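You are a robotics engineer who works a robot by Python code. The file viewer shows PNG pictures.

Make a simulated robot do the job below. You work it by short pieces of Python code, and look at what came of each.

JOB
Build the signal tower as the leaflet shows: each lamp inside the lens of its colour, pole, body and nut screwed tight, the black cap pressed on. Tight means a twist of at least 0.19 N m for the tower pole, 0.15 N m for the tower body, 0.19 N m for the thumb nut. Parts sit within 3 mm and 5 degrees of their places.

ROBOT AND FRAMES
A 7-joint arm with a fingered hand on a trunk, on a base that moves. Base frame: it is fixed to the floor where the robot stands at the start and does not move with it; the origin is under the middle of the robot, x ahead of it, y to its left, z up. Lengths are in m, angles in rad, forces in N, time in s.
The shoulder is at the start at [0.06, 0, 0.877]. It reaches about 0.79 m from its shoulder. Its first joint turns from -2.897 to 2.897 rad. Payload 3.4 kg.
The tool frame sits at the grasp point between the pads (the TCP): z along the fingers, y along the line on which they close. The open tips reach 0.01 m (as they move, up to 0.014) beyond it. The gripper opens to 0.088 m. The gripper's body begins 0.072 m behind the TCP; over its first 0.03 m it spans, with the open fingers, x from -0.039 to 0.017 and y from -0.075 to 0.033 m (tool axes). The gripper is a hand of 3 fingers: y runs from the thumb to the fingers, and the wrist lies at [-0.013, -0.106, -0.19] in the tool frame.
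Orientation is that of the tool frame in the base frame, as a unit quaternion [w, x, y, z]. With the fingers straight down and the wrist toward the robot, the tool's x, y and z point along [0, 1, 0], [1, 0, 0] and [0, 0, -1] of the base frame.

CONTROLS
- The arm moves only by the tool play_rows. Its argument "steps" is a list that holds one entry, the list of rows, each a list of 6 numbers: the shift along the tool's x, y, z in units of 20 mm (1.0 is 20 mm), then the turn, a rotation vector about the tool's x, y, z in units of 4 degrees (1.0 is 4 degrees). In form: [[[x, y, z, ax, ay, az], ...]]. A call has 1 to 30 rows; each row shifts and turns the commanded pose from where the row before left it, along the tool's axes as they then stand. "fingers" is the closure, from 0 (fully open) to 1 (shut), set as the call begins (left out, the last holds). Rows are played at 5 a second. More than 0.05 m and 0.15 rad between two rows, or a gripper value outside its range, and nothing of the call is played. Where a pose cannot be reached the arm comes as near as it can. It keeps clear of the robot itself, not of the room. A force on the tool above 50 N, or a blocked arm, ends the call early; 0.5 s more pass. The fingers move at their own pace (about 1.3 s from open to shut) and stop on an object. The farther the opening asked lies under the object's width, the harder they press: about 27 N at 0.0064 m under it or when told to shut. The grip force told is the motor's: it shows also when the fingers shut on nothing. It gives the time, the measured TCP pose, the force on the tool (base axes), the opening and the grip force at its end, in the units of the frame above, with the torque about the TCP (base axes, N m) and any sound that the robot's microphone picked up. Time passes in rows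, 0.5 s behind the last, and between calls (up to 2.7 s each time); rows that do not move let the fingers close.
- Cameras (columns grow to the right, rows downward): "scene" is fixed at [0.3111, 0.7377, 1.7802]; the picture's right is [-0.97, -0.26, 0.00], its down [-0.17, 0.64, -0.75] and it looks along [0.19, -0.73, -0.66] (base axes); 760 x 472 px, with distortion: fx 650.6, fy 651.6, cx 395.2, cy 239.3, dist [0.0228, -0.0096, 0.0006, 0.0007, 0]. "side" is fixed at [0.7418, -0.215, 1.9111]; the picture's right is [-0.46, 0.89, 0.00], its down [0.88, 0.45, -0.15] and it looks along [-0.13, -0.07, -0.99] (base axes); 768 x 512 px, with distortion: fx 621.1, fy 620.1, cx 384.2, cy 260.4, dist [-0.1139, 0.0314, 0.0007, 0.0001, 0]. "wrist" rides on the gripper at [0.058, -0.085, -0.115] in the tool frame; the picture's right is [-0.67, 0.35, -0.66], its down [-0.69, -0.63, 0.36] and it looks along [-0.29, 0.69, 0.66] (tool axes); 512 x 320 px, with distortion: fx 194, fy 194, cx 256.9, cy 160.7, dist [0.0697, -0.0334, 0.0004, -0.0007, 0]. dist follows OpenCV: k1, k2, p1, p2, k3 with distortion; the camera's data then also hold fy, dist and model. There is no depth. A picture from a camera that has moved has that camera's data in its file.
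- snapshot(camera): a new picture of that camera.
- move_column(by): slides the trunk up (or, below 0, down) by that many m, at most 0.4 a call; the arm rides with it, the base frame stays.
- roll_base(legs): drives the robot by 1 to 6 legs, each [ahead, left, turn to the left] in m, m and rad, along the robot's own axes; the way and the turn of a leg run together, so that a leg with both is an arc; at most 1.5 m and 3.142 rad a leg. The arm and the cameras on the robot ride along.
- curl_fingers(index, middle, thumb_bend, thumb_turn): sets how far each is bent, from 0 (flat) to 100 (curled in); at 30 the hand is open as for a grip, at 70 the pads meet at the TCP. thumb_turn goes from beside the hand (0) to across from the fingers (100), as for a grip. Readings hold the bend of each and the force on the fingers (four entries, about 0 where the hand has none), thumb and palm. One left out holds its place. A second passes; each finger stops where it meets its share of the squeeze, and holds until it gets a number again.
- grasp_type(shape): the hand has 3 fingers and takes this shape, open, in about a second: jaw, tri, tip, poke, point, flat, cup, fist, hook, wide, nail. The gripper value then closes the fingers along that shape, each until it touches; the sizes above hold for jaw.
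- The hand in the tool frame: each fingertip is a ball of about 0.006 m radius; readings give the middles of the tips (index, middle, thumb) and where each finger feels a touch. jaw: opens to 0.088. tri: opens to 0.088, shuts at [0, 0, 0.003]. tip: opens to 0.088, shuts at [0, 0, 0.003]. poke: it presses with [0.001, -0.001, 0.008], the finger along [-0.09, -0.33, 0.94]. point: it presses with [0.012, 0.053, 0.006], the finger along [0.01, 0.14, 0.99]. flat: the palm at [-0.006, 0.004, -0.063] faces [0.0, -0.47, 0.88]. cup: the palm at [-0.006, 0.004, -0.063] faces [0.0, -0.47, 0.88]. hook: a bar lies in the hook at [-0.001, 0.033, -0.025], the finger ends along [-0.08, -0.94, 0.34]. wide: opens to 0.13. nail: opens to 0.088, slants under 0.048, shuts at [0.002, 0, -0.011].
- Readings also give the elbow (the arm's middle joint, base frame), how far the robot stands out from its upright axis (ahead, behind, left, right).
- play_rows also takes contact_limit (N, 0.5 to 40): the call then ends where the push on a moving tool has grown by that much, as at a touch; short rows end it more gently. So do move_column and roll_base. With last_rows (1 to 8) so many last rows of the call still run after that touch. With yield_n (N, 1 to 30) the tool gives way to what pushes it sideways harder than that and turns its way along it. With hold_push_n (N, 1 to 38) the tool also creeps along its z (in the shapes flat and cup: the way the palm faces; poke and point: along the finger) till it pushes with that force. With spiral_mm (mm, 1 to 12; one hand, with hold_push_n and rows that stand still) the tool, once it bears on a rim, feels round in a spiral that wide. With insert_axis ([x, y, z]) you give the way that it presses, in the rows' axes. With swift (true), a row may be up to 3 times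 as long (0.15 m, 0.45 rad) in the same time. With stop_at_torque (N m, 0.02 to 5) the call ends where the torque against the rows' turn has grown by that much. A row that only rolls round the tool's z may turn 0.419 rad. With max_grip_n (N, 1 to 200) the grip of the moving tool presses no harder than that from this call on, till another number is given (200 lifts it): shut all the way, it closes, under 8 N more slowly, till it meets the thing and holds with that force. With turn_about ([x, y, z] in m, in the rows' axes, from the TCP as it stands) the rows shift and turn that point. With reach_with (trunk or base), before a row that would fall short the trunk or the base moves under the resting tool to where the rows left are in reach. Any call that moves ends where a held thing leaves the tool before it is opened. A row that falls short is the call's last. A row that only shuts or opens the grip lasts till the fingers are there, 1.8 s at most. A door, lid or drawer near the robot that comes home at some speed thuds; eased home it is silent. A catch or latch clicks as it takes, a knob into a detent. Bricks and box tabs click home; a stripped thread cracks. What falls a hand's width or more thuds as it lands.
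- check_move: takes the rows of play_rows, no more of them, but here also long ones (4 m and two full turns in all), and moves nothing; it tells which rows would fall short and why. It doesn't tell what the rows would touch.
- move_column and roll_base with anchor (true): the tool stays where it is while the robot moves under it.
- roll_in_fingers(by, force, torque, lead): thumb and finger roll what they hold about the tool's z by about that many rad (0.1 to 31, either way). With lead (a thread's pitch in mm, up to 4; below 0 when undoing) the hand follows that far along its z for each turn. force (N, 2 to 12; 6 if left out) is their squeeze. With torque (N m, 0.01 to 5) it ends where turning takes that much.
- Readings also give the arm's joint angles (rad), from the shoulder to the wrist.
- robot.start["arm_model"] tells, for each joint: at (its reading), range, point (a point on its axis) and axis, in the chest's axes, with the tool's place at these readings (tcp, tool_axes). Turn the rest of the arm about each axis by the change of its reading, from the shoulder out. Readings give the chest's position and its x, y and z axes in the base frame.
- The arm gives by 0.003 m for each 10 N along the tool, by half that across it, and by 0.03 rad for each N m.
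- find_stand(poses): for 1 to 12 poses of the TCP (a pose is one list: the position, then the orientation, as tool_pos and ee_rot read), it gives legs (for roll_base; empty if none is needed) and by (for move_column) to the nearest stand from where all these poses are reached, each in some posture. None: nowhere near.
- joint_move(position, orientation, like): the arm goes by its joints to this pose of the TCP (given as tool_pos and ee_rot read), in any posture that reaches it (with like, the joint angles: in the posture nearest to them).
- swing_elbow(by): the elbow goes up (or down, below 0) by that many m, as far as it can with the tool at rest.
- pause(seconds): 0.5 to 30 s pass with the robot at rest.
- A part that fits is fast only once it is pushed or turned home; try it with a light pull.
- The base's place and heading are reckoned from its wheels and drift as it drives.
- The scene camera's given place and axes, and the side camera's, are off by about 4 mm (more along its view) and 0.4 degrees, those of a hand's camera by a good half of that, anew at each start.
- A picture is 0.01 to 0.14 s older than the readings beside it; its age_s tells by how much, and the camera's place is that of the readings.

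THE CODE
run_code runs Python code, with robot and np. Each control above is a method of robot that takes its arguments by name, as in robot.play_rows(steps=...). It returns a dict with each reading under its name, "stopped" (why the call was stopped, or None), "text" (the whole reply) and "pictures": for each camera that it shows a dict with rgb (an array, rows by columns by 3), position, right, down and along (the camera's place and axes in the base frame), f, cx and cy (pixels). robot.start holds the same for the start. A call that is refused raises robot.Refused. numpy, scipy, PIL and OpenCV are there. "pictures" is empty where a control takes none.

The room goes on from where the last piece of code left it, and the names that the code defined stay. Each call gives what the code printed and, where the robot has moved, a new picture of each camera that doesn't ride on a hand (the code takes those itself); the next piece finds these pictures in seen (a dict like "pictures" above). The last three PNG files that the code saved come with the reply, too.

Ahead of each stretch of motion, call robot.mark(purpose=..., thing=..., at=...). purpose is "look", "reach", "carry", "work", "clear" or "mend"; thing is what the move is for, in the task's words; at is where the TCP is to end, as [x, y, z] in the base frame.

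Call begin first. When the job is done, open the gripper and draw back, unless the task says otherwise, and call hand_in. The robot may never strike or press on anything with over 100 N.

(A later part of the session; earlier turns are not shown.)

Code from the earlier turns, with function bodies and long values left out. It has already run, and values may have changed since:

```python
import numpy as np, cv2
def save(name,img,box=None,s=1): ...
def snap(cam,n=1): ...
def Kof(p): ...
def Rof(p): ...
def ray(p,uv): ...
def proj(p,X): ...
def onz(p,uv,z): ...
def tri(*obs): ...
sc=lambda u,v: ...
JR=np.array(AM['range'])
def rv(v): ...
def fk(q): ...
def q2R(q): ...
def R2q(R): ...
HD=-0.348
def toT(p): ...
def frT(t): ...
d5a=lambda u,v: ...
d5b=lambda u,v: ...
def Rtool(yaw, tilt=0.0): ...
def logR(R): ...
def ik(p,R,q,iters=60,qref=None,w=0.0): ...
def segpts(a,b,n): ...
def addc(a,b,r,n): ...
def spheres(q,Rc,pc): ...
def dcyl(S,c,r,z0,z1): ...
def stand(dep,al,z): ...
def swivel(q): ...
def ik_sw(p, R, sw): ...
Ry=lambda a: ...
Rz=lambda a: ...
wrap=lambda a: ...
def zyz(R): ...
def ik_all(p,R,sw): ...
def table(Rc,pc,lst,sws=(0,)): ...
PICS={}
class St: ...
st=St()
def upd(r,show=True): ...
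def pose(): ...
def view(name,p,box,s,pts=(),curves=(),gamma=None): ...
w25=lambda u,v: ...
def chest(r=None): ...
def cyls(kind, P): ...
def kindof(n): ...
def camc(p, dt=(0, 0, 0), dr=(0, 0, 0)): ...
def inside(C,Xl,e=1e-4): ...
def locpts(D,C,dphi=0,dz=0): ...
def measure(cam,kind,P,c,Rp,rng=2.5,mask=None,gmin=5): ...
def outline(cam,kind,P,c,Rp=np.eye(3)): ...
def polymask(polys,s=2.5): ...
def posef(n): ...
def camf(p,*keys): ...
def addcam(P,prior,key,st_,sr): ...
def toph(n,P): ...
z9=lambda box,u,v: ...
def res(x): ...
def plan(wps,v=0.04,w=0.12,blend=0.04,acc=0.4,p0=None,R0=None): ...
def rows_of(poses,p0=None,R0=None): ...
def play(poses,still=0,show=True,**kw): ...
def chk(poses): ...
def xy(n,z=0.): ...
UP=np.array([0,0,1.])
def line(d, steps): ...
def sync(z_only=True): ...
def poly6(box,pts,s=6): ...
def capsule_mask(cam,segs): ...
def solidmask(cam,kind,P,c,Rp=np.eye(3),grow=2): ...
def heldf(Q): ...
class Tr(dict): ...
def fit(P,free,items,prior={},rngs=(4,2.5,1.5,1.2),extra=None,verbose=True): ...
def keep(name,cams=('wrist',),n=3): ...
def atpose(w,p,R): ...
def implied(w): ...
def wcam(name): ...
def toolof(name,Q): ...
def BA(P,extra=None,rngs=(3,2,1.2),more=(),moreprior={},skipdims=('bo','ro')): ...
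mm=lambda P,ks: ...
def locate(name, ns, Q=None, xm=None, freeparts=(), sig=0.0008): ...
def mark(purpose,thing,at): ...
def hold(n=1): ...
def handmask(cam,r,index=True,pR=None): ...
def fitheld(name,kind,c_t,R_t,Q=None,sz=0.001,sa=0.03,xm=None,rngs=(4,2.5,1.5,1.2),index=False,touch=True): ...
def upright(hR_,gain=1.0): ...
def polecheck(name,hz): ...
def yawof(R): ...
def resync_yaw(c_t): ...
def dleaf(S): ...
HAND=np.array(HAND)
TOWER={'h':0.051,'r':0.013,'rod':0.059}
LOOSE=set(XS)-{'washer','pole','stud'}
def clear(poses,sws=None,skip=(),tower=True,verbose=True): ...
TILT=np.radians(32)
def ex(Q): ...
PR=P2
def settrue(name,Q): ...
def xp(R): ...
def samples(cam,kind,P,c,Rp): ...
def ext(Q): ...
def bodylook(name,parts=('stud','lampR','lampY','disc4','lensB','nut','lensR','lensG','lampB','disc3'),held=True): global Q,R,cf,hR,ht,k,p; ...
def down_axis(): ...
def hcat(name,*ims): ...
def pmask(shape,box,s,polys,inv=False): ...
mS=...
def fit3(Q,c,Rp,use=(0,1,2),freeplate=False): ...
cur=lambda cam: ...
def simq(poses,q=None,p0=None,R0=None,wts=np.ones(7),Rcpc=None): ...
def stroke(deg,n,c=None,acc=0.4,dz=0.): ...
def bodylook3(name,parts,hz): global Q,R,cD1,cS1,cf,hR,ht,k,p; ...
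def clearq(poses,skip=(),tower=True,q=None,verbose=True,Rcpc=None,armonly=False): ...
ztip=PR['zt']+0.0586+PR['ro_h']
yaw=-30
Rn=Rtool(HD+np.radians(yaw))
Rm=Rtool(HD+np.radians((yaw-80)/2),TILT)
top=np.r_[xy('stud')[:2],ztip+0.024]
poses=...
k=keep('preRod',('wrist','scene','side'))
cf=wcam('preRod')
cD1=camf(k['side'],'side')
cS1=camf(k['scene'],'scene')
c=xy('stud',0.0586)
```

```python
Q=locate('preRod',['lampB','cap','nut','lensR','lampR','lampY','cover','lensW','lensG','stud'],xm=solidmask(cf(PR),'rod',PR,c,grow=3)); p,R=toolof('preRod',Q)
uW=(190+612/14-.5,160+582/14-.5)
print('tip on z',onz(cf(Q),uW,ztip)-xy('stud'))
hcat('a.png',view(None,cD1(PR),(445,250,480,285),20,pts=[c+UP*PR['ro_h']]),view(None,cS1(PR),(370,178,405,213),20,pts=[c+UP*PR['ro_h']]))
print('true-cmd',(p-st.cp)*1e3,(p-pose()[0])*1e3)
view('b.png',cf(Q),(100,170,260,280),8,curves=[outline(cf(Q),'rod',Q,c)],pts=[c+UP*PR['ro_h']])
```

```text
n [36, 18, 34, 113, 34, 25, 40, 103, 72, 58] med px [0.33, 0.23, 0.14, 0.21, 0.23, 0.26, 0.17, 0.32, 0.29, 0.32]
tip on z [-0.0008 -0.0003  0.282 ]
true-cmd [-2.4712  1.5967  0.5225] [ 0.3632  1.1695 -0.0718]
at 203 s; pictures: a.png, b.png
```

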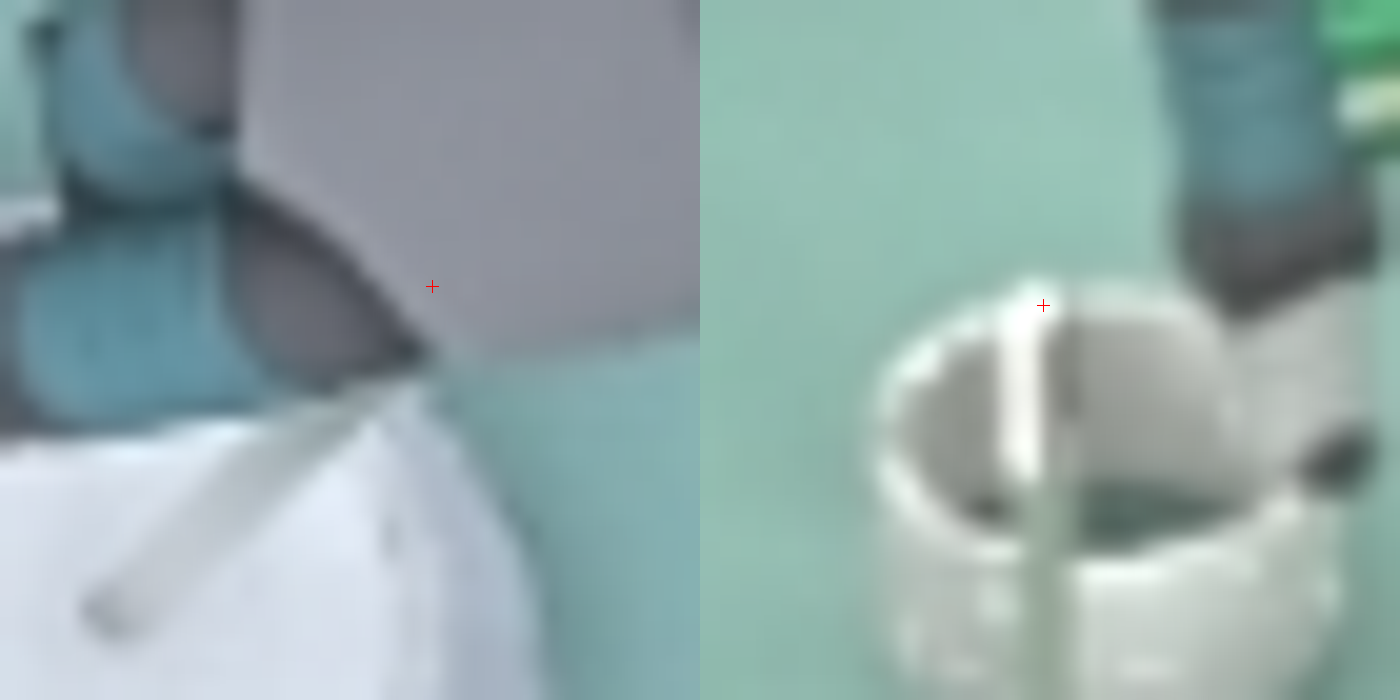

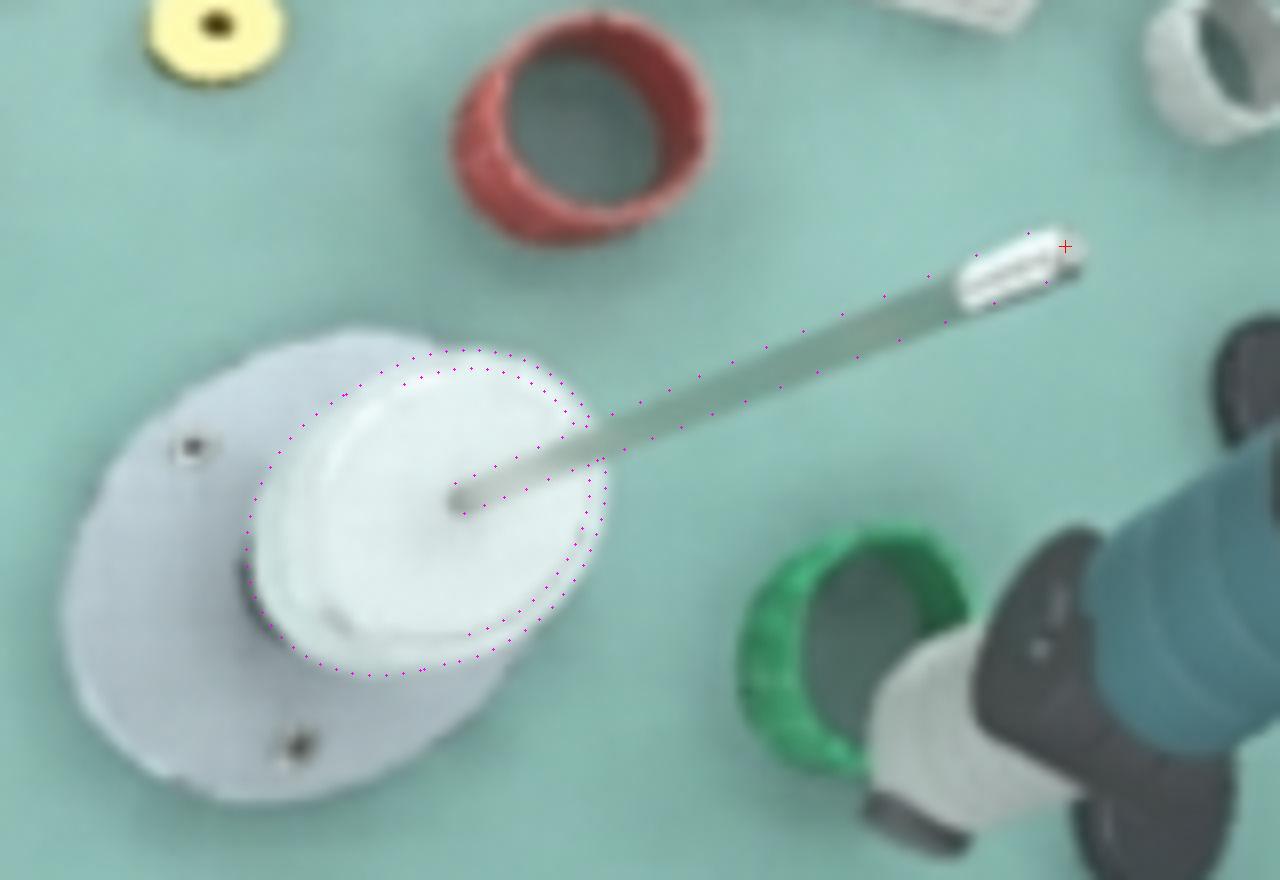

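```python
settrue('preRod',Q)
Rn=Rtool(HD+np.radians(-30)); tg=np.r_[xy('stud')[:2]+[-0.0005,-0.0002],ztip-0.010]-Rn@np.array([0,-0.001,0])
r=play(plan([(np.r_[tg[:2],ztip+0.012],Rn),(tg,Rn)],v=0.009),still=1,fingers=0.78)
k=keep('lowRod'); cf=wcam('lowRod')
Q=locate('lowRod',['lampB','cap','nut','lensR','lampR','lampY','cover','lensW','lensG','stud'],xm=solidmask(cf(PR),'rod',PR,c,grow=3)); p,R=toolof('lowRod',Q)
print('axis in tool',R.T@(np.r_[xy('stud')[:2],p[2]]-p)*1e3)
view('b.png',cf(Q),(200,150,300,240),12,curves=[outline(cf(Q),'rod',Q,c)],pts=[c+UP*PR['ro_h']]+[p+R@np.array(t_) for t_ in r['fingertips']])
```

```text
true-cmd [-2.5  1.6  0.5] [-3.2 -3.4  2.7]
stopped: None
time_s 207.9; tool_pos [0.5829, -0.1709, 1.0524]; ee_rot [-0.003, 0.94, 0.34, 0.001]; contact_force [-0.4, -0.8, 0.1]; moment [0.01, -0.01, -0.01]; grip_width 0.0209; grip_force 0.0; finger forces [0.1, 0.1, 0.1, 0.0, 0.0, 0.0]; fingertips [[0.0002, 0.0164, 0.0033], [-0.0073, -0.0031, -0.0392], [0.0001, -0.0156, 0.0018]]; joint angles [-0.483, 0.166, 0.482, 1.667, 2.402, -1.332, -1.478]; elbow [0.2473, -0.2784, 1.285]
  * joints allow a turn about the tool's z of : [1.047, -0.873]
rows 7 meas-cmd mm [ 0.7 -1.9 -1.1] mrad [ 6.3  0.2 -5.1]
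n [37, 19, 36, 120, 27, 11, 43, 23, 113, 59] med px [0.24, 0.17, 0.23, 0.17, 0.13, 0.23, 0.17, 0.26, 0.25, 0.3]
axis in tool [ 1.3008 -2.2744  0.0108]
at 208 s; pictures: scene, side, b.png
```

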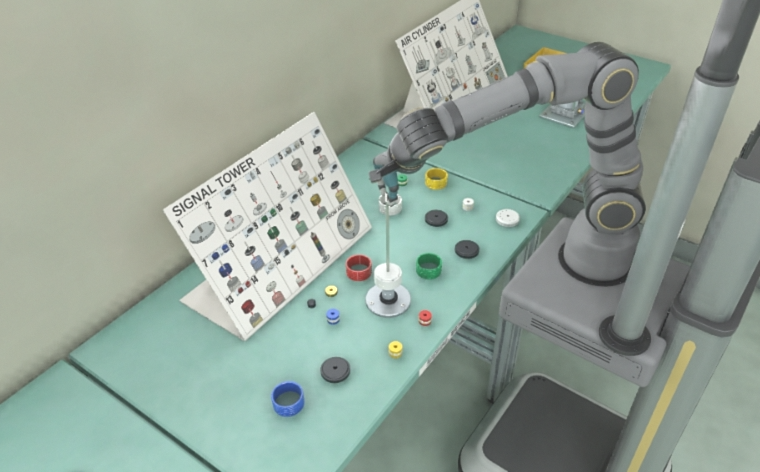

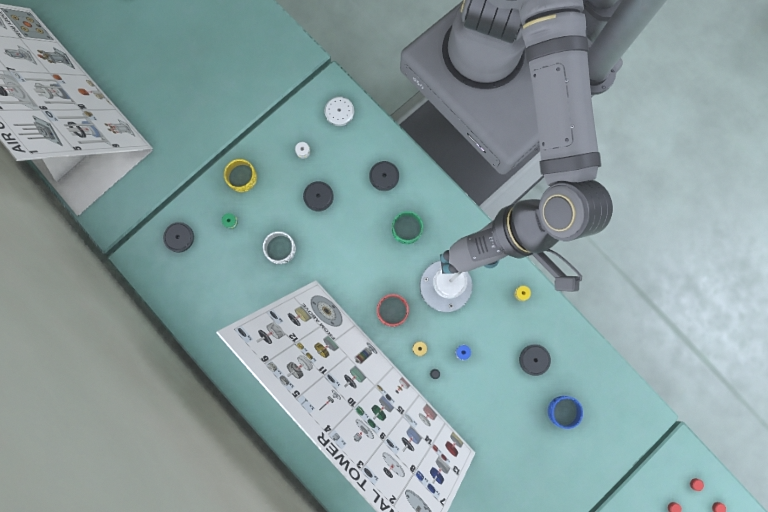

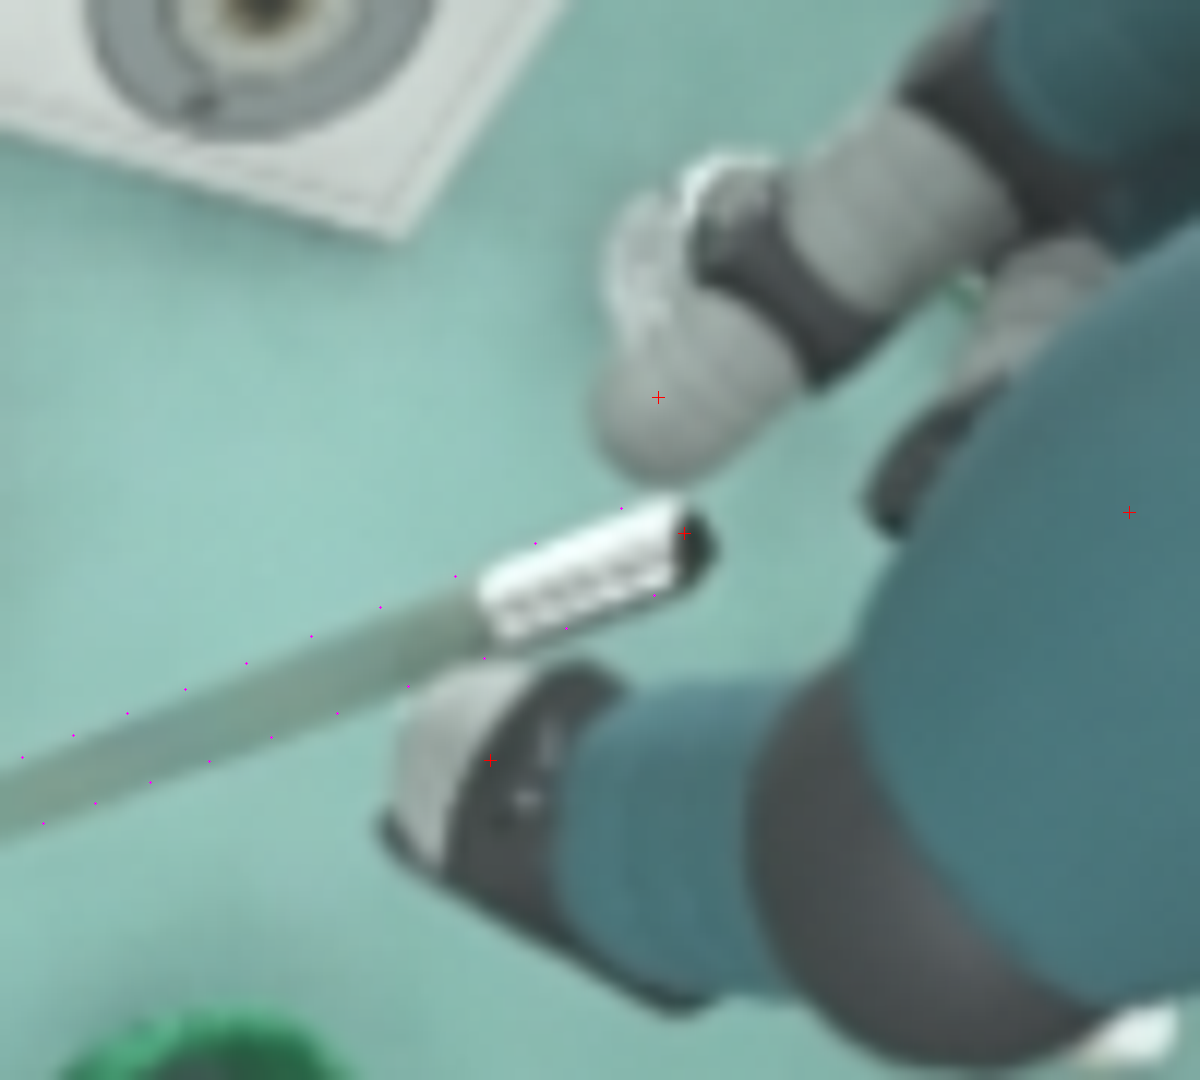

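```python
mark('work','tower body',st.cp-UP*0.006)
p0=pose()[0]
r=upd(robot.roll_in_fingers(by=19,force=8,lead=1.75)); print(r['text'].split('\n')[-3:],(pose()[0]-p0)*1e3); sync(False)
def rodheight(name,hz):
    global Q,k,cf,cD1,cS1,p,R
    k=keep(name,('wrist','scene','side')); cf=wcam(name); cD1=camf(k['side'],'side'); cS1=camf(k['scene'],'scene'); c=xy('stud',hz)
    Q=locate(name,['lampB','cap','nut','lensR','lampR','lampY','cover','lensW','lensG','stud'],xm=solidmask(cf(PR),'rod',PR,c,grow=3)); p,R=toolof(name,Q)
    Q.update(h_x=c[0],h_y=c[1],h_z=c[2],h_a=0,h_b=0)
    Q=fit(Q,['h_x','h_y','h_z'],[(cS1,'rod',heldf,None),(cf,'rod',heldf,handmask(cf(Q),k['r']))],{'h_x':0.0002,'h_y':0.0002,'h_z':0.004},rngs=(2.5,1.8,1.2))
    c=heldf(Q)[0]; print('body base',np.round((c-xy('stud'))*1e3,1))
    hcat('a.png',view(None,cS1(PR),(360,250,416,320),12,curves=[outline(cS1(PR),'rod',Q,c)]),view(None,cf(Q),(200,150,300,240),9,pts=[c+UP*PR['ro_h']]))
rodheight('rodRoll1',0.0535)
```

```text
stopped: the grip shut on nothing
time_s 221.2; tool_pos [0.5842, -0.174, 1.0537]; ee_rot [0.003, 0.866, 0.5, -0.005]; contact_force [0.8, -3.9, 0.1]; moment [-0.03, -0.04, 0.02]; grip_width 0.0; grip_force 7.8; finger forces [8.4, 0.1, 0.0, 0.0, 0.0, 0.0]; fingertips [[0.0016, 0.0005, 0.0026], [-0.0076, -0.0016, -0.0484], [-0.0032, -0.0012, 0.0006]]; joint angles [-0.37, 0.03, 0.508, 1.813, 2.48, -1.051, -1.84]; elbow [0.2193, -0.2862, 1.2921]
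  * mean force : [1.62, -3.72, -0.03]
  * touch : [[0.002, 0.0001, 0.002], None, None]
  * fingers rolled : 0.698
  * strokes : 1
['fingers rolled: 0.698', 'strokes: 1', 'stopped: the grip shut on nothing'] [ 1.3 -3.1  1.3]
n [40, 18, 35, 118, 29, 25, 0, 0, 121, 59] med px [0.16, 0.17, 0.22, 0.18, 0.22, 0.21, None, None, 0.24, 0.28]
n [192, 118] med px [0.1, 0.24]
body base [ 0.  -0.1 59.8]
at 221 s; pictures: scene, side, a.png
```

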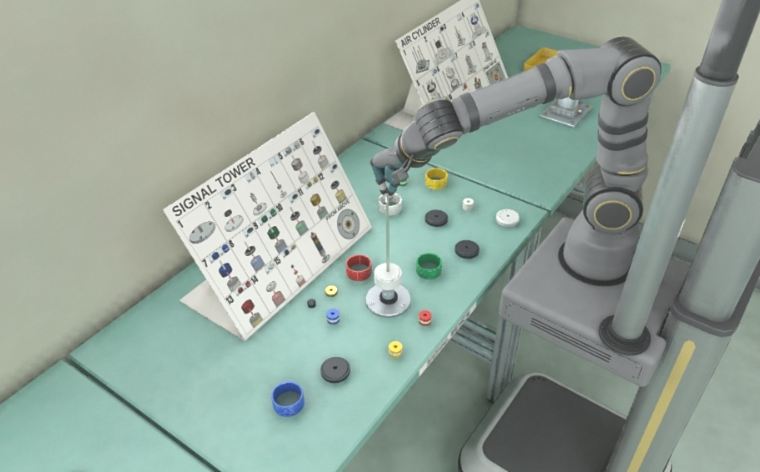

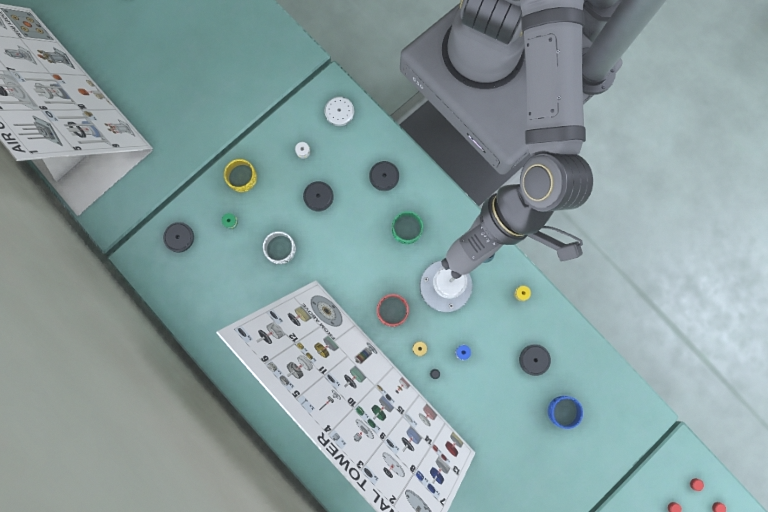

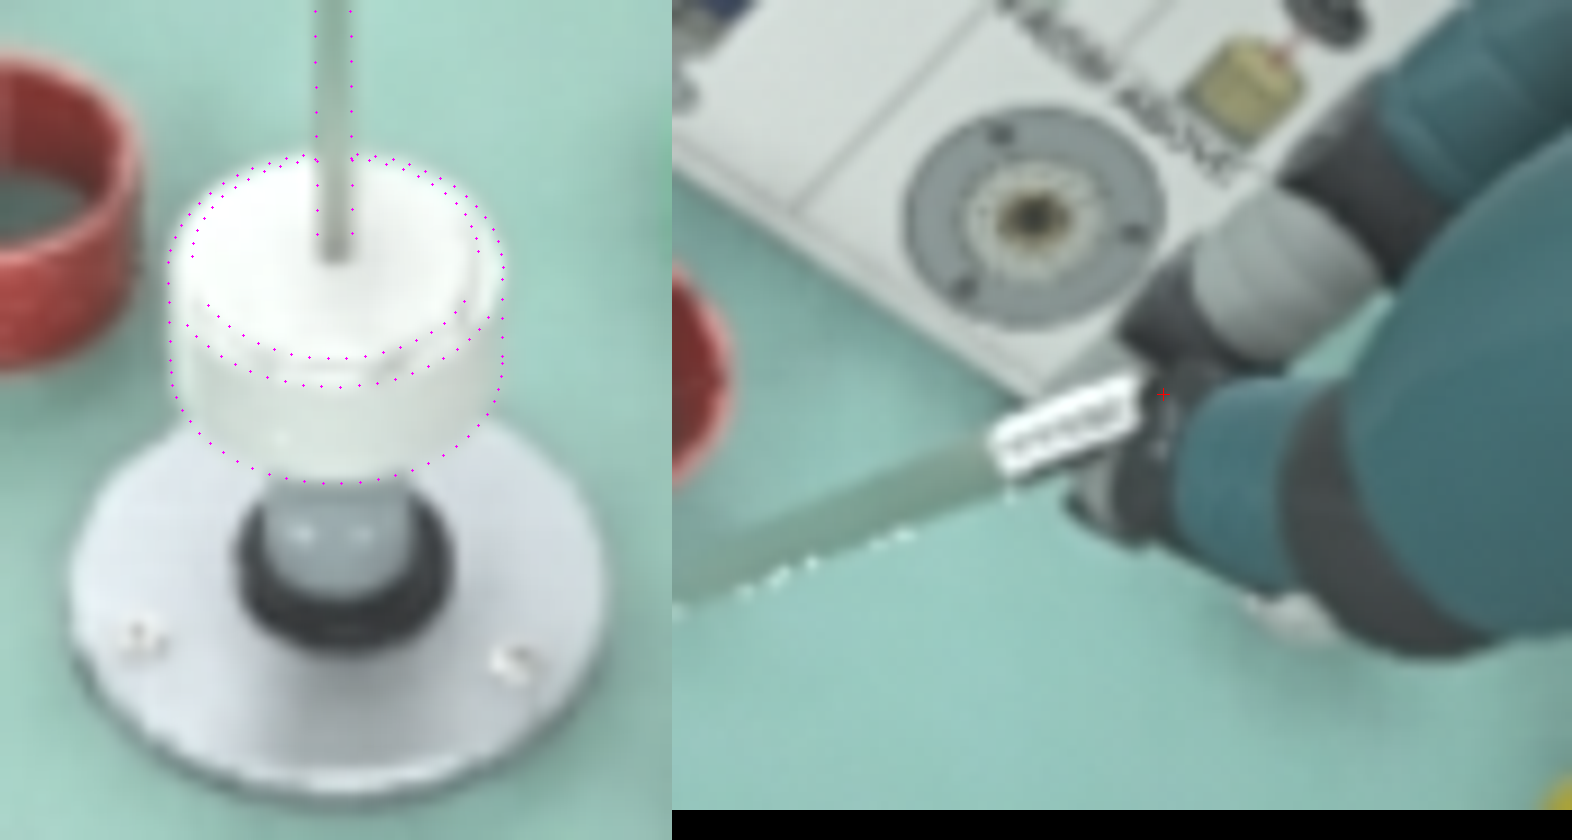

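```python
for nm,mk in [('bodyOn2',mS),('bodyTurn1',None),('preRod',None),('rodRoll1',None)]:
    cS2=camf(PICS[nm]['scene'],'scene'); Q3=dict(PR); c=xy('stud',0.059); Q3.update(h_x=c[0],h_y=c[1],h_z=c[2],h_a=0,h_b=0)
    Q3=fit(Q3,['h_x','h_y','h_z'],[(cS2,'rod',heldf,mS)],{'h_x':0.0005,'h_y':0.00005,'h_z':0.004},rngs=(1.8,1.2,1.2))
    print(nm,np.round((heldf(Q3)[0]-xy('stud'))*1e3,2),fit.sd)
hcat('a.png',*[view(None,PICS[nm]['scene'],(378,185,398,300),12) for nm in ['bodyOn2','bodyTurn1','preRod','rodRoll1']])
```

```text
n [134] med px [0.21]
bodyOn2 [ 0.18  0.   60.13] {'h_x': 0.18, 'h_y': 0.05, 'h_z': 0.48}
n [121] med px [0.22]
bodyTurn1 [-0.09 -0.   59.88] {'h_x': 0.19, 'h_y': 0.05, 'h_z': 0.49}
n [144] med px [0.14]
preRod [ 0.05  0.   60.05] {'h_x': 0.17, 'h_y': 0.05, 'h_z': 0.37}
n [142] med px [0.13]
rodRoll1 [ 0.04  0.   59.97] {'h_x': 0.17, 'h_y': 0.05, 'h_z': 0.37}
at 221 s; pictures: a.png
```

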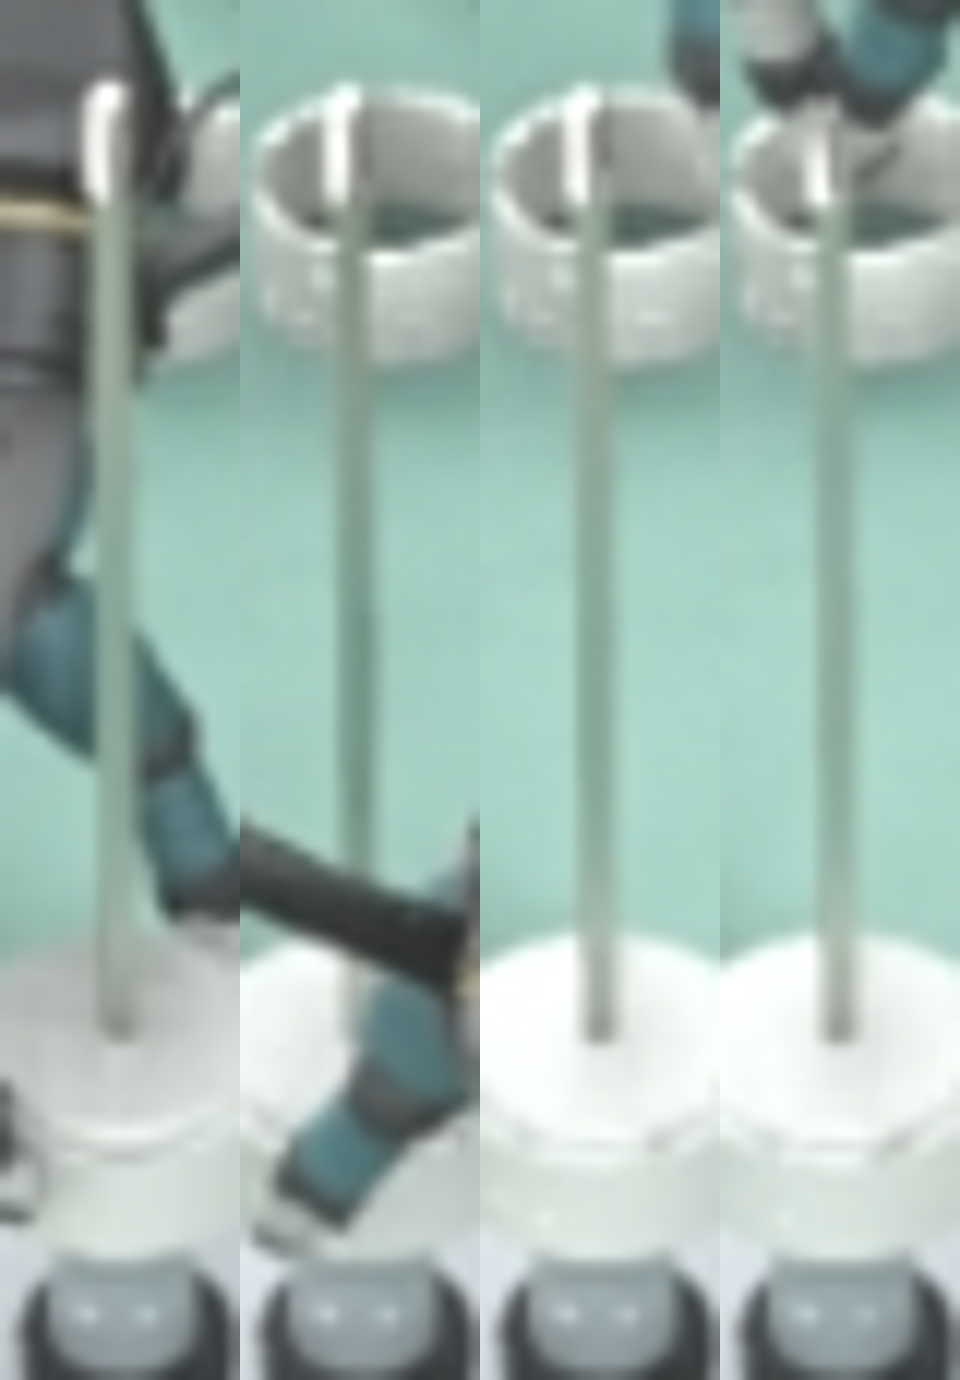

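```python
p,R=toolof('rodRoll1',Q); st.cp,st.cR=p.copy(),R.copy()
# where is the curled middle knuckle (on the plane x=-0.008)?
cw_=wcam('lowWasher2')(PR); p_,R_=toolof('lowWasher2',PR)
for uv in [(160+700/6,100+545/6),(160+760/6,100+455/6),(160+750/6,100+405/6)]:
    o,d=ray(cw_,uv); o=R_.T@(o-p_); d=R_.T@d; print(o+d*(-0.008-o[0])/d[0])
def gpose(yaw,hz,gz=0.0185):
    R_=Rtool(HD+np.radians(yaw),TILT); return xy('stud',hz+gz)-xp(R_)*0.0016+R_[:,1]*0.0015,R_
def arc(y0,y1,hz0,hz1,n=None,acc=0.4):
    n=n or int(np.ceil(abs(y1-y0)/8.3))+2
    sp=np.minimum(1,acc*np.minimum(np.arange(1,n+1),np.arange(n,0,-1))); fr=np.cumsum(sp)/sp.sum()
    return [gpose(y0+(y1-y0)*f_,hz0+(hz1-hz0)*f_) for f_ in fr]
hz=0.0595; YA,YB=105,-120
g,Rg=gpose(YA,hz); R1=Rtool(HD+np.radians(15),TILT); R2=Rtool(HD+np.radians(90),TILT)
go=hold(2)+plan([(np.r_[xy('stud')[:2],1.045]-xp(R1)*0.028,R1),(g+UP*0.05-xp(R2)*0.018,R2),(g,Rg)],v=0.03,w=0.13,blend=0.02)
qs=clearq(go)
for i in range(5):
    qs=clearq(arc(YA,YB,hz,hz),q=qs[-1],armonly=True); qs=clearq(arc(YB,YA,hz,hz),q=qs[-1],armonly=True)
```

```text
[-0.008   0.0056 -0.02  ]
[-0.008   0.0196 -0.0255]
[-0.008   0.0328 -0.0195]
n 22 err 96 lim 0.00(j2) step 0.53 q [-2.79 -1.47 -1.38  1.39  2.15 -1.47 -3.  ] sw -93 | trod 13(r0,s12), tower 73(r21,s0), lampB 142(r21,s0), lensR 144(r21,s0)
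n 30 err 345 lim 0.00(j1) step 0.69 q [-2.86 -1.47 -1.39  2.23  2.86  2.01 -3.  ] sw -87 | trod 6(r19,s14), lensG 26(r16,s6), tower 39(r7,s14), lensR 45(r12,s0)
n 30 err 346 lim 0.00(j1) step 0.49 q [-2.79 -1.47 -1.39  1.38  2.16 -1.47 -3.  ] sw -93 | trod 24(r21,s14), tower 39(r21,s14), lensR 45(r16,s0), lensG 52(r15,s6)
n 30 err 345 lim 0.00(j1) step 0.69 q [-2.86 -1.47 -1.39  2.23  2.86  2.01 -3.  ] sw -87 | trod 6(r19,s14), lensG 26(r16,s6), tower 39(r7,s14), lensR 45(r12,s0)
n 30 err 346 lim 0.00(j1) step 0.49 q [-2.79 -1.47 -1.39  1.38  2.16 -1.47 -3.  ] sw -93 | trod 24(r21,s14), tower 39(r21,s14), lensR 45(r16,s0), lensG 52(r15,s6)
n 30 err 345 lim 0.00(j1) step 0.69 q [-2.86 -1.47 -1.39  2.23  2.86  2.01 -3.  ] sw -87 | trod 6(r19,s14), lensG 26(r16,s6), tower 39(r7,s14), lensR 45(r12,s0)
n 30 err 346 lim 0.00(j1) step 0.49 q [-2.79 -1.47 -1.39  1.38  2.16 -1.47 -3.  ] sw -93 | trod 24(r21,s14), tower 39(r21,s14), lensR 45(r16,s0), lensG 52(r15,s6)
n 30 err 345 lim 0.00(j1) step 0.69 q [-2.86 -1.47 -1.39  2.23  2.86  2.01 -3.  ] sw -87 | trod 6(r19,s14), lensG 26(r16,s6), tower 39(r7,s14), lensR 45(r12,s0)
n 30 err 346 lim 0.00(j1) step 0.49 q [-2.79 -1.47 -1.39  1.38  2.16 -1.47 -3.  ] sw -93 | trod 24(r21,s14), tower 39(r21,s14), lensR 45(r16,s0), lensG 52(r15,s6)
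n 30 err 345 lim 0.00(j1) step 0.69 q [-2.86 -1.47 -1.39  2.23  2.86  2.01 -3.  ] sw -87 | trod 6(r19,s14), lensG 26(r16,s6), tower 39(r7,s14), lensR 45(r12,s0)
n 30 err 346 lim 0.00(j1) step 0.49 q [-2.79 -1.47 -1.39  1.38  2.16 -1.47 -3.  ] sw -93 | trod 24(r21,s14), tower 39(r21,s14), lensR 45(r16,s0), lensG 52(r15,s6)
at 221 s; pictures: none, as the robot has not moved
```

```python
HAND[12]=[-0.008,0.006,-0.022,0.0065]; HAND[13]=[-0.008,0.028,-0.025,0.0075]
def gpose(yaw,hz,gz=0.020):
    R_=Rtool(HD+np.radians(yaw),TILT); return xy('stud',hz+gz)-xp(R_)*0.0016+R_[:,1]*0.0015,R_
for y1,y2 in [(-10,-10),(-20,-20),(-30,-30),(-10,20),(-45,-45)]:
    R1=Rtool(HD+np.radians(y1),TILT); g,Rg=gpose(y2,hz+0.004)
    go=hold(2)+plan([(np.r_[xy('stud')[:2],1.045]-xp(R1)*0.028,R1),(g+UP*0.05-xp(Rg)*0.012,Rg),(g,Rg)],v=0.035,w=0.13,blend=0.02)
    print('---',y1,y2); qs=clearq(go); qs=clearq(arc(y2,YA,hz+0.004,hz),q=qs[-1],armonly=True)
    for i in range(2):
        qs=clearq(arc(YA,YB,hz,hz),q=qs[-1],armonly=True); qs=clearq(arc(YB,YA,hz,hz),q=qs[-1],armonly=True)
```

```text
--- -10 -10
n 13 err 0 lim 0.00(j5) step 0.72 q [ 1.32 -0.56  1.98  2.42  2.69  0.36 -1.36] sw 29 | tower 5(r12,s0), trod 10(r0,s12), lensR 59(r12,s0), lampR 65(r12,s6)
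n 16 err 0 lim 0.15(j4) step 0.18 q [ 2.28 -1.1   2.35  1.24  1.29  1.78 -1.71] sw 39 | trod 21(r15,s36), tower 40(r15,s14), lensR 59(r0,s0), lampR 65(r1,s6)
n 30 err 59 lim 0.00(j3) step 0.19 q [ 1.85 -0.97  2.57  1.28  2.86 -1.58  0.05] sw 26 | trod -6(r29,s15), tower 40(r1,s14), lensR 56(r15,s0), lampR 62(r14,s6)
n 30 err 49 lim 0.00(j3) step 0.51 q [ 2.39 -1.01  2.57  1.24 -2.02 -1.67  1.48] sw 27 | trod -1(r0,s14), tower 40(r7,s14), lensR 56(r14,s0), lampR 62(r14,s6)
n 30 err 0 lim 0.01(j3) step 0.28 q [ 1.49 -1.45  1.78  1.27  0.6   1.68  2.7 ] sw 76 | trod 24(r29,s14), tower 40(r1,s14), lensR 56(r15,s0), lampR 62(r14,s6)
n 30 err 0 lim 0.00(j3) step 0.29 q [ 2.39 -1.01  2.57  1.24 -2.02 -1.67  1.48] sw 27 | trod 24(r11,s14), tower 40(r16,s14), lensR 56(r13,s0), lampR 62(r14,s6)
--- -20 -20
n 13 err 0 lim 0.13(j4) step 0.58 q [ 0.2   0.46  1.02  2.4   1.04 -0.75 -0.07] sw -22 | tower 5(r12,s0), trod 10(r0,s12), lensR 59(r12,s0), lampR 66(r12,s6)
n 18 err 0 lim 0.15(j4) step 0.18 q [ 0.19  1.26  1.1   1.24 -0.25  1.35 -0.99] sw -58 | trod 24(r15,s14), tower 40(r17,s14), lensR 59(r1,s0), lampR 65(r2,s6)
n 30 err 0 lim 0.10(j6) step 0.18 q [-0.49  1.09  0.81  1.28  2.11 -1.9   0.53] sw -40 | trod 23(r29,s36), tower 40(r5,s14), lensR 56(r15,s0), lampR 61(r14,s6)
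n 30 err 0 lim 0.13(j6) step 0.19 q [ 0.2   1.28  1.13  1.24 -0.29  1.35 -0.97] sw -60 | trod 24(r27,s14), tower 40(r24,s14), lensR 56(r13,s0), lampR 61(r14,s6)
n 30 err 0 lim 0.12(j6) step 0.19 q [-0.5   1.08  0.78  1.28  2.13 -1.89  0.52] sw -38 | trod 24(r7,s14), tower 40(r5,s14), lensR 56(r15,s0), lampR 61(r14,s6)
n 30 err 0 lim 0.14(j6) step 0.20 q [ 0.21  1.31  1.17  1.24 -0.32  1.36 -0.95] sw -62 | trod 24(r27,s14), tower 40(r24,s14), lensR 56(r13,s0), lampR 62(r14,s6)
--- -30 -30
n 14 err 0 lim 0.18(j4) step 0.30 q [-0.17  0.37  0.73  2.36  1.27 -0.76  0.02] sw -14 | tower 5(r13,s0), trod 10(r0,s12), lensR 61(r13,s0), lampR 69(r13,s6)
n 19 err 0 lim 0.15(j4) step 0.26 q [ 0.25  1.42  1.32  1.24 -0.5   1.4  -0.86] sw -73 | trod 24(r15,s14), tower 40(r18,s14), lensR 59(r2,s0), lampR 64(r3,s6)
n 30 err 0 lim 0.15(j4) step 0.28 q [-0.61  1.    0.59  1.28  2.27 -1.81  0.46] sw -28 | trod 24(r18,s14), tower 40(r4,s14), lensR 56(r15,s0), lampR 62(r14,s6)
n 30 err 0 lim 0.15(j4) step 0.28 q [ 0.26  1.45  1.37  1.24 -0.55  1.42 -0.83] sw -76 | trod 24(r25,s14), tower 40(r25,s14), lensR 56(r13,s0), lampR 62(r14,s6)
n 30 err 0 lim 0.15(j4) step 0.29 q [-0.64  0.99  0.54  1.28  2.3  -1.79  0.44] sw -25 | trod 24(r19,s14), tower 40(r4,s14), lensR 56(r15,s0), lampR 61(r14,s6)
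n 30 err 0 lim 0.15(j4) step 0.30 q [ 0.27  1.49  1.41  1.24 -0.61  1.43 -0.81] sw -79 | trod 24(r25,s14), tower 40(r25,s14), lensR 56(r13,s0), lampR 62(r14,s6)
--- -10 20
n 14 err 0 lim 0.00(j5) step 0.61 q [-2.64 -0.53 -2.16  2.31  2.73  0.17 -2.63] sw -25 | tower 5(r13,s0), trod 10(r0,s12), lensR 65(r13,s0), lampR 69(r13,s6)
n 13 err 94 lim 0.00(j2) step 0.23 q [-2.79 -1.47 -1.39  1.38  2.16 -1.47 -3.  ] sw -93 | trod 24(r3,s14), tower 43(r4,s14), lensR 66(r0,s0), lampR 70(r0,s6)
n 30 err 345 lim 0.00(j1) step 0.64 q [-2.86 -1.47 -1.38  2.23  2.86  2.01 -3.  ] sw -87 | trod 9(r19,s14), lensG 27(r16,s6), tower 40(r7,s14), lensR 47(r12,s0)
n 30 err 346 lim 0.00(j1) step 0.51 q [-2.79 -1.47 -1.39  1.38  2.16 -1.47 -3.  ] sw -93 | trod 24(r21,s14), tower 40(r21,s14), lensR 47(r16,s0), lensG 52(r15,s6)
n 30 err 345 lim 0.00(j1) step 0.64 q [-2.86 -1.47 -1.38  2.23  2.86  2.01 -3.  ] sw -87 | trod 9(r19,s14), lensG 27(r16,s6), tower 40(r7,s14), lensR 47(r12,s0)
n 30 err 346 lim 0.00(j1) step 0.51 q [-2.79 -1.47 -1.39  1.38  2.16 -1.47 -3.  ] sw -93 | trod 24(r21,s14), tower 40(r21,s14), lensR 47(r16,s0), lensG 52(r15,s6)
--- -45 -45
n 15 err 0 lim 0.29(j4) step 0.20 q [-0.42  0.42  0.59  2.24  1.57 -0.93  0.04] sw -13 | tower 5(r14,s0), trod 10(r0,s12), lensR 65(r14,s0), lampR 74(r14,s6)
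n 21 err 0 lim 0.15(j4) step 0.31 q [ 0.27  1.5   1.43  1.24 -0.62  1.44 -0.8 ] sw -81 | trod 24(r15,s14), tower 40(r20,s14), lensR 58(r4,s0), lampR 64(r5,s6)
n 30 err 0 lim 0.15(j4) step 0.32 q [-0.68  0.97  0.46  1.28  2.35 -1.76  0.42] sw -21 | trod 24(r19,s14), tower 40(r15,s14), lensR 56(r15,s0), lampR 62(r14,s6)
n 30 err 0 lim 0.15(j4) step 0.33 q [ 0.27  1.54  1.47  1.24 -0.68  1.46 -0.77] sw -84 | trod 24(r25,s14), tower 40(r25,s14), lensR 56(r13,s0), lampR 61(r14,s6)
n 30 err 0 lim 0.15(j4) step 0.33 q [-0.72  0.95  0.4   1.28  2.39 -1.74  0.4 ] sw -18 | trod 24(r19,s14), tower 40(r4,s14), lensR 56(r15,s0), lampR 62(r14,s6)
n 30 err 0 lim 0.15(j4) step 0.34 q [ 0.28  1.57  1.52  1.24 -0.73  1.48 -0.75] sw -87 | trod 24(r25,s14), tower 40(r22,s14), lensR 56(r13,s0), lampR 62(r14,s6)
at 221 s; pictures: none, as the robot has not moved
```

```python
YA,YB=105,-115
R1=Rtool(HD+np.radians(-30),TILT); g,Rg=gpose(-30,hz+0.012)
go=hold(2)+plan([(np.r_[xy('stud')[:2],1.045]-xp(R1)*0.028,R1),(g+UP*0.05-xp(Rg)*0.012,Rg),(g,Rg)],v=0.035,w=0.13,blend=0.02)
mark('mend','tower body',gpose(YA,hz)[0])
clearq(go); assert chk(go)
r=play(go,fingers=0.1,max_grip_n=14)
ps=arc(-30,YA,hz+0.012,hz); clearq(ps,armonly=True); assert chk(ps)
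r=play(ps)
bodylook3('bodyS2',('stud','lampR','lampY','nut','lensR'),hz)
```

```text
n 14 err 0 lim 0.18(j4) step 0.29 q [-0.17  0.33  0.74  2.36  1.31 -0.74 -0.01] sw -12 | tower 8(r13,s0), trod 10(r0,s12), lensR 68(r13,s0), lampR 76(r13,s6)
every row is in reach
stopped: None
time_s 225.8; tool_pos [0.581, -0.1683, 0.8759]; ee_rot [-0.095, 0.903, 0.329, 0.26]; contact_force [-0.1, -0.9, 0.5]; moment [0.02, 0.03, 0.03]; grip_width 0.0777; grip_force 0.1; finger forces [0.0, 0.0, 0.0, 0.0, 0.1, 0.0]; fingertips [[-0.0004, 0.0465, 0.0023], [-0.007, -0.0029, -0.0399], [0.0, -0.0462, 0.0015]]; joint angles [-0.133, 0.323, 0.77, 2.363, 1.319, -0.737, -0.023]; elbow [0.2903, -0.3035, 1.2742]
  * joints allow a turn about the tool's z of : [4.887, -5.585]
rows 14 meas-cmd mm [-0.8  1.9  2.9] mrad [ 1.9 -1.5 -0.3]
n 19 err 0 lim 0.15(j4) step 0.27 q [ 0.25  1.4   1.3   1.24 -0.48  1.39 -0.87] sw -72 | trod 24(r15,s14), tower 40(r18,s14), lensR 64(r3,s0), lensG 67(r14,s6)
every row is in reach
stopped: None
time_s 230.6; tool_pos [0.5824, -0.1643, 0.8626]; ee_rot [-0.278, 0.044, 0.96, 0.014]; contact_force [1.0, -0.3, -0.3]; moment [0.03, -0.03, -0.01]; grip_width 0.0777; grip_force 0.0; finger forces [0.0, 0.0, 0.0, 0.0, 0.0, 0.0]; fingertips [[-0.0004, 0.0465, 0.0023], [-0.007, -0.0029, -0.0399], [0.0, -0.0462, 0.0015]]; joint angles [0.26, 1.412, 1.316, 1.255, -0.492, 1.393, -0.859]; elbow [0.4117, -0.4261, 1.0658]
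  * joints allow a turn about the tool's z of : [3.142, -0.698]
rows 19 meas-cmd mm [-1.4  2.4  1.6] mrad [ 2.9  5.1 -6.1]
n [52, 75, 67, 60, 25] med px [0.26, 0.17, 0.12, 0.18, 0.43]
n [141] med px [0.23]
true-cmd [-2.6  1.9  0.7] body base rel. stud [-0.1  0.5 59. ] axis [  -0.    6. 1000.] in tool [-12.1  -2.8  17.4]
at 231 s; pictures: scene, side, a.png
```

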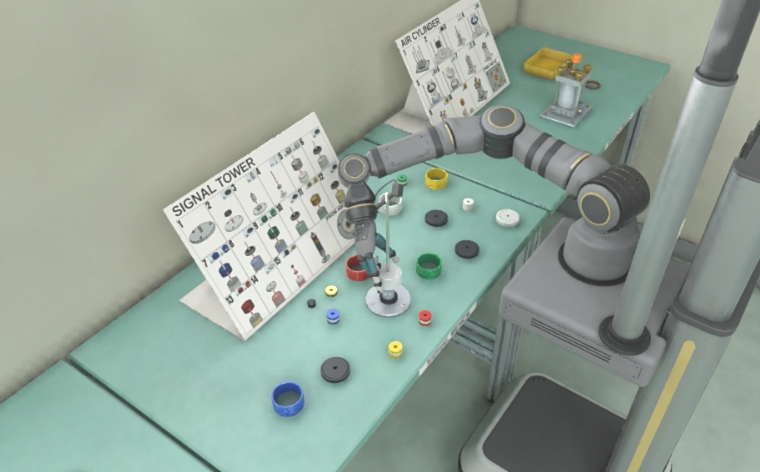

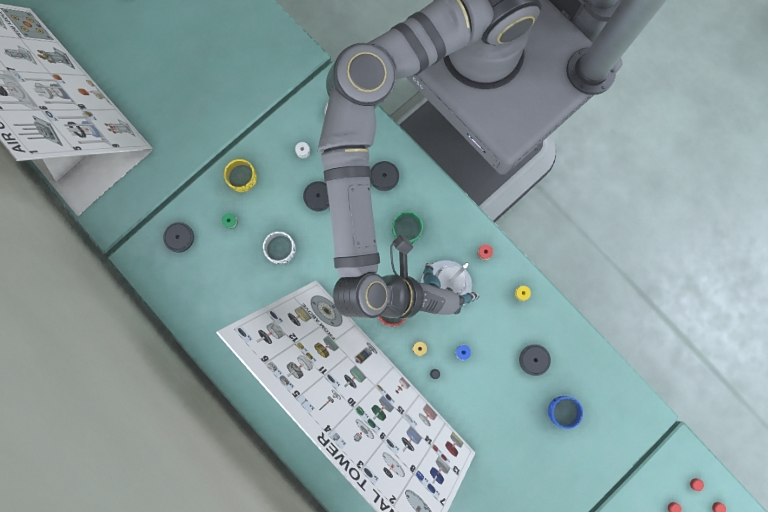

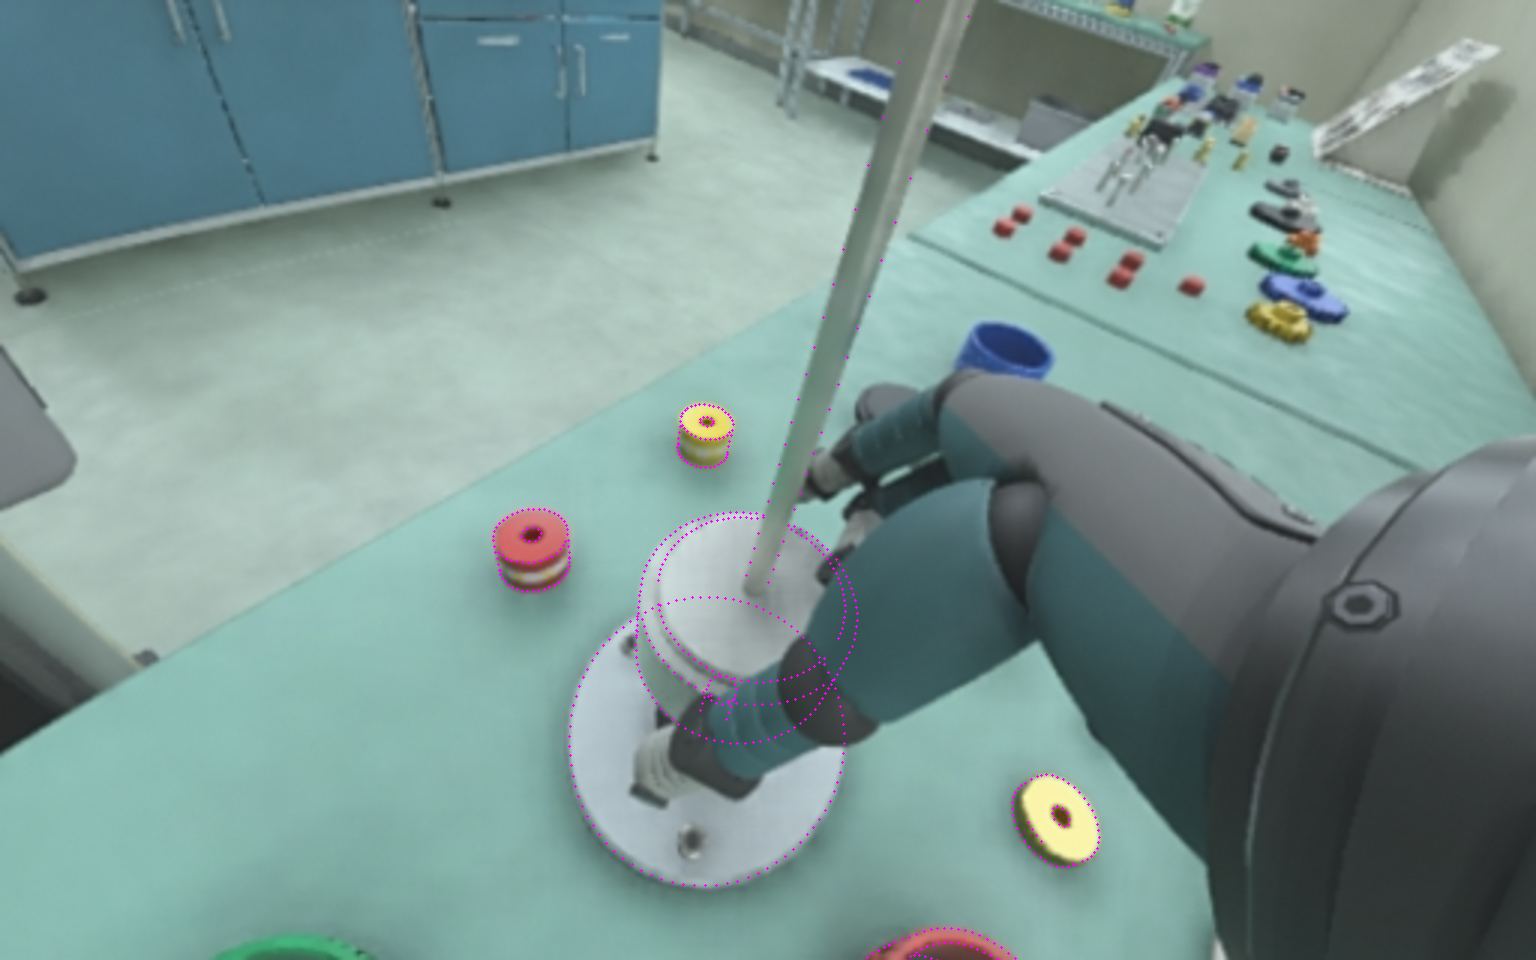

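```python
settrue('bodyS2',Q)
def brief(r): print('  t',r['time_s'],'stop',r['stopped'],'| F',r['contact_force'],'M',r['moment'],'fing',r['finger forces'],'w',r['grip_width'],'yaw %.0f'%yawof(q2R(r['ee_rot'])),'z',r['tool_pos'][2],[ (k_,v) for k_,v in r.items() if 'sound' in k_ or 'hear' in k_])
def scene_h(hz0):
    s=snap('scene',3); cS2=camf(s,'scene'); Q3=dict(PR); c=xy('stud',hz0); Q3.update(h_x=c[0],h_y=c[1],h_z=c[2],h_a=0,h_b=0)
    Q3=fit(Q3,['h_x','h_y','h_z'],[(cS2,'rod',heldf,None)],{'h_x':0.0005,'h_y':0.00005,'h_z':0.004},rngs=(1.8,1.2,1.2),verbose=False)
    return (heldf(Q3)[0]-xy('stud'))[2],s
def cw_stroke(deg=-220):
    r=play([],still=3,fingers=1.0,max_grip_n=9,show=False); brief(r)
    ps=stroke(deg,30,dz=-0.0009); clearq(ps,armonly=True); assert chk(ps)
    y0=yawof(st.cR); p0,R0=st.cp.copy(),st.cR.copy()
    r=play(ps,stop_at_torque=0.13,show=False); brief(r)
    if r['stopped']: sync(False)
    return r
mark('work','tower body',st.cp-UP*0.001)
r=cw_stroke()
bodylook3('bodyE2',('stud','lensR','disc2','lampW','cover','lensW','nut','cap'),hz-0.001)
print(scene_h(hz)[0])
```

```text
true-cmd [-2.6  1.9  0.7] [ 0.9  4.  -4.2]
rows 3 meas-cmd mm [ 1.6  1.6 -1.9] mrad [ 2.   1.1 -1.9]
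  t 233.0 stop None | F [-0.5, -0.8, 0.2] M [-0.04, 0.01, 0.0] fing [8.9, 0.0, 0.0, 0.1, 9.1, 0.0] w 0.0484 yaw 105 z 0.8598 []
n 30 err 0 lim 0.16(j4) step 0.26 q [-0.59  0.97  0.6   1.36  2.22 -1.77  0.43] sw -27 | trod 22(r19,s14), tower 39(r27,s14), lensR 55(r15,s0), lampR 63(r14,s6)
every row is in reach
rows 30 meas-cmd mm [-0.1  1.5  0. ] mrad [ 0.5 -1.9  2.3]
  t 239.8 stop None | F [0.2, -1.7, 0.7] M [-0.05, 0.03, 0.04] fing [9.2, 0.1, 0.0, 0.0, 8.2, 0.1] w 0.0487 yaw -115 z 0.8608 []
n [49, 237, 57, 46, 60, 134, 39, 0] med px [0.27, 0.23, 0.21, 0.19, 0.18, 0.3, 0.31, None]
n [131] med px [0.26]
true-cmd [ 1.1  0.1 -0.9] body base rel. stud [ 0.1 -0.1 58.2] axis [   6.    7. 1000.] in tool [-12.2  -2.3  16.2]
0.05980344876107735
at 240 s; pictures: scene, side, a.png
```

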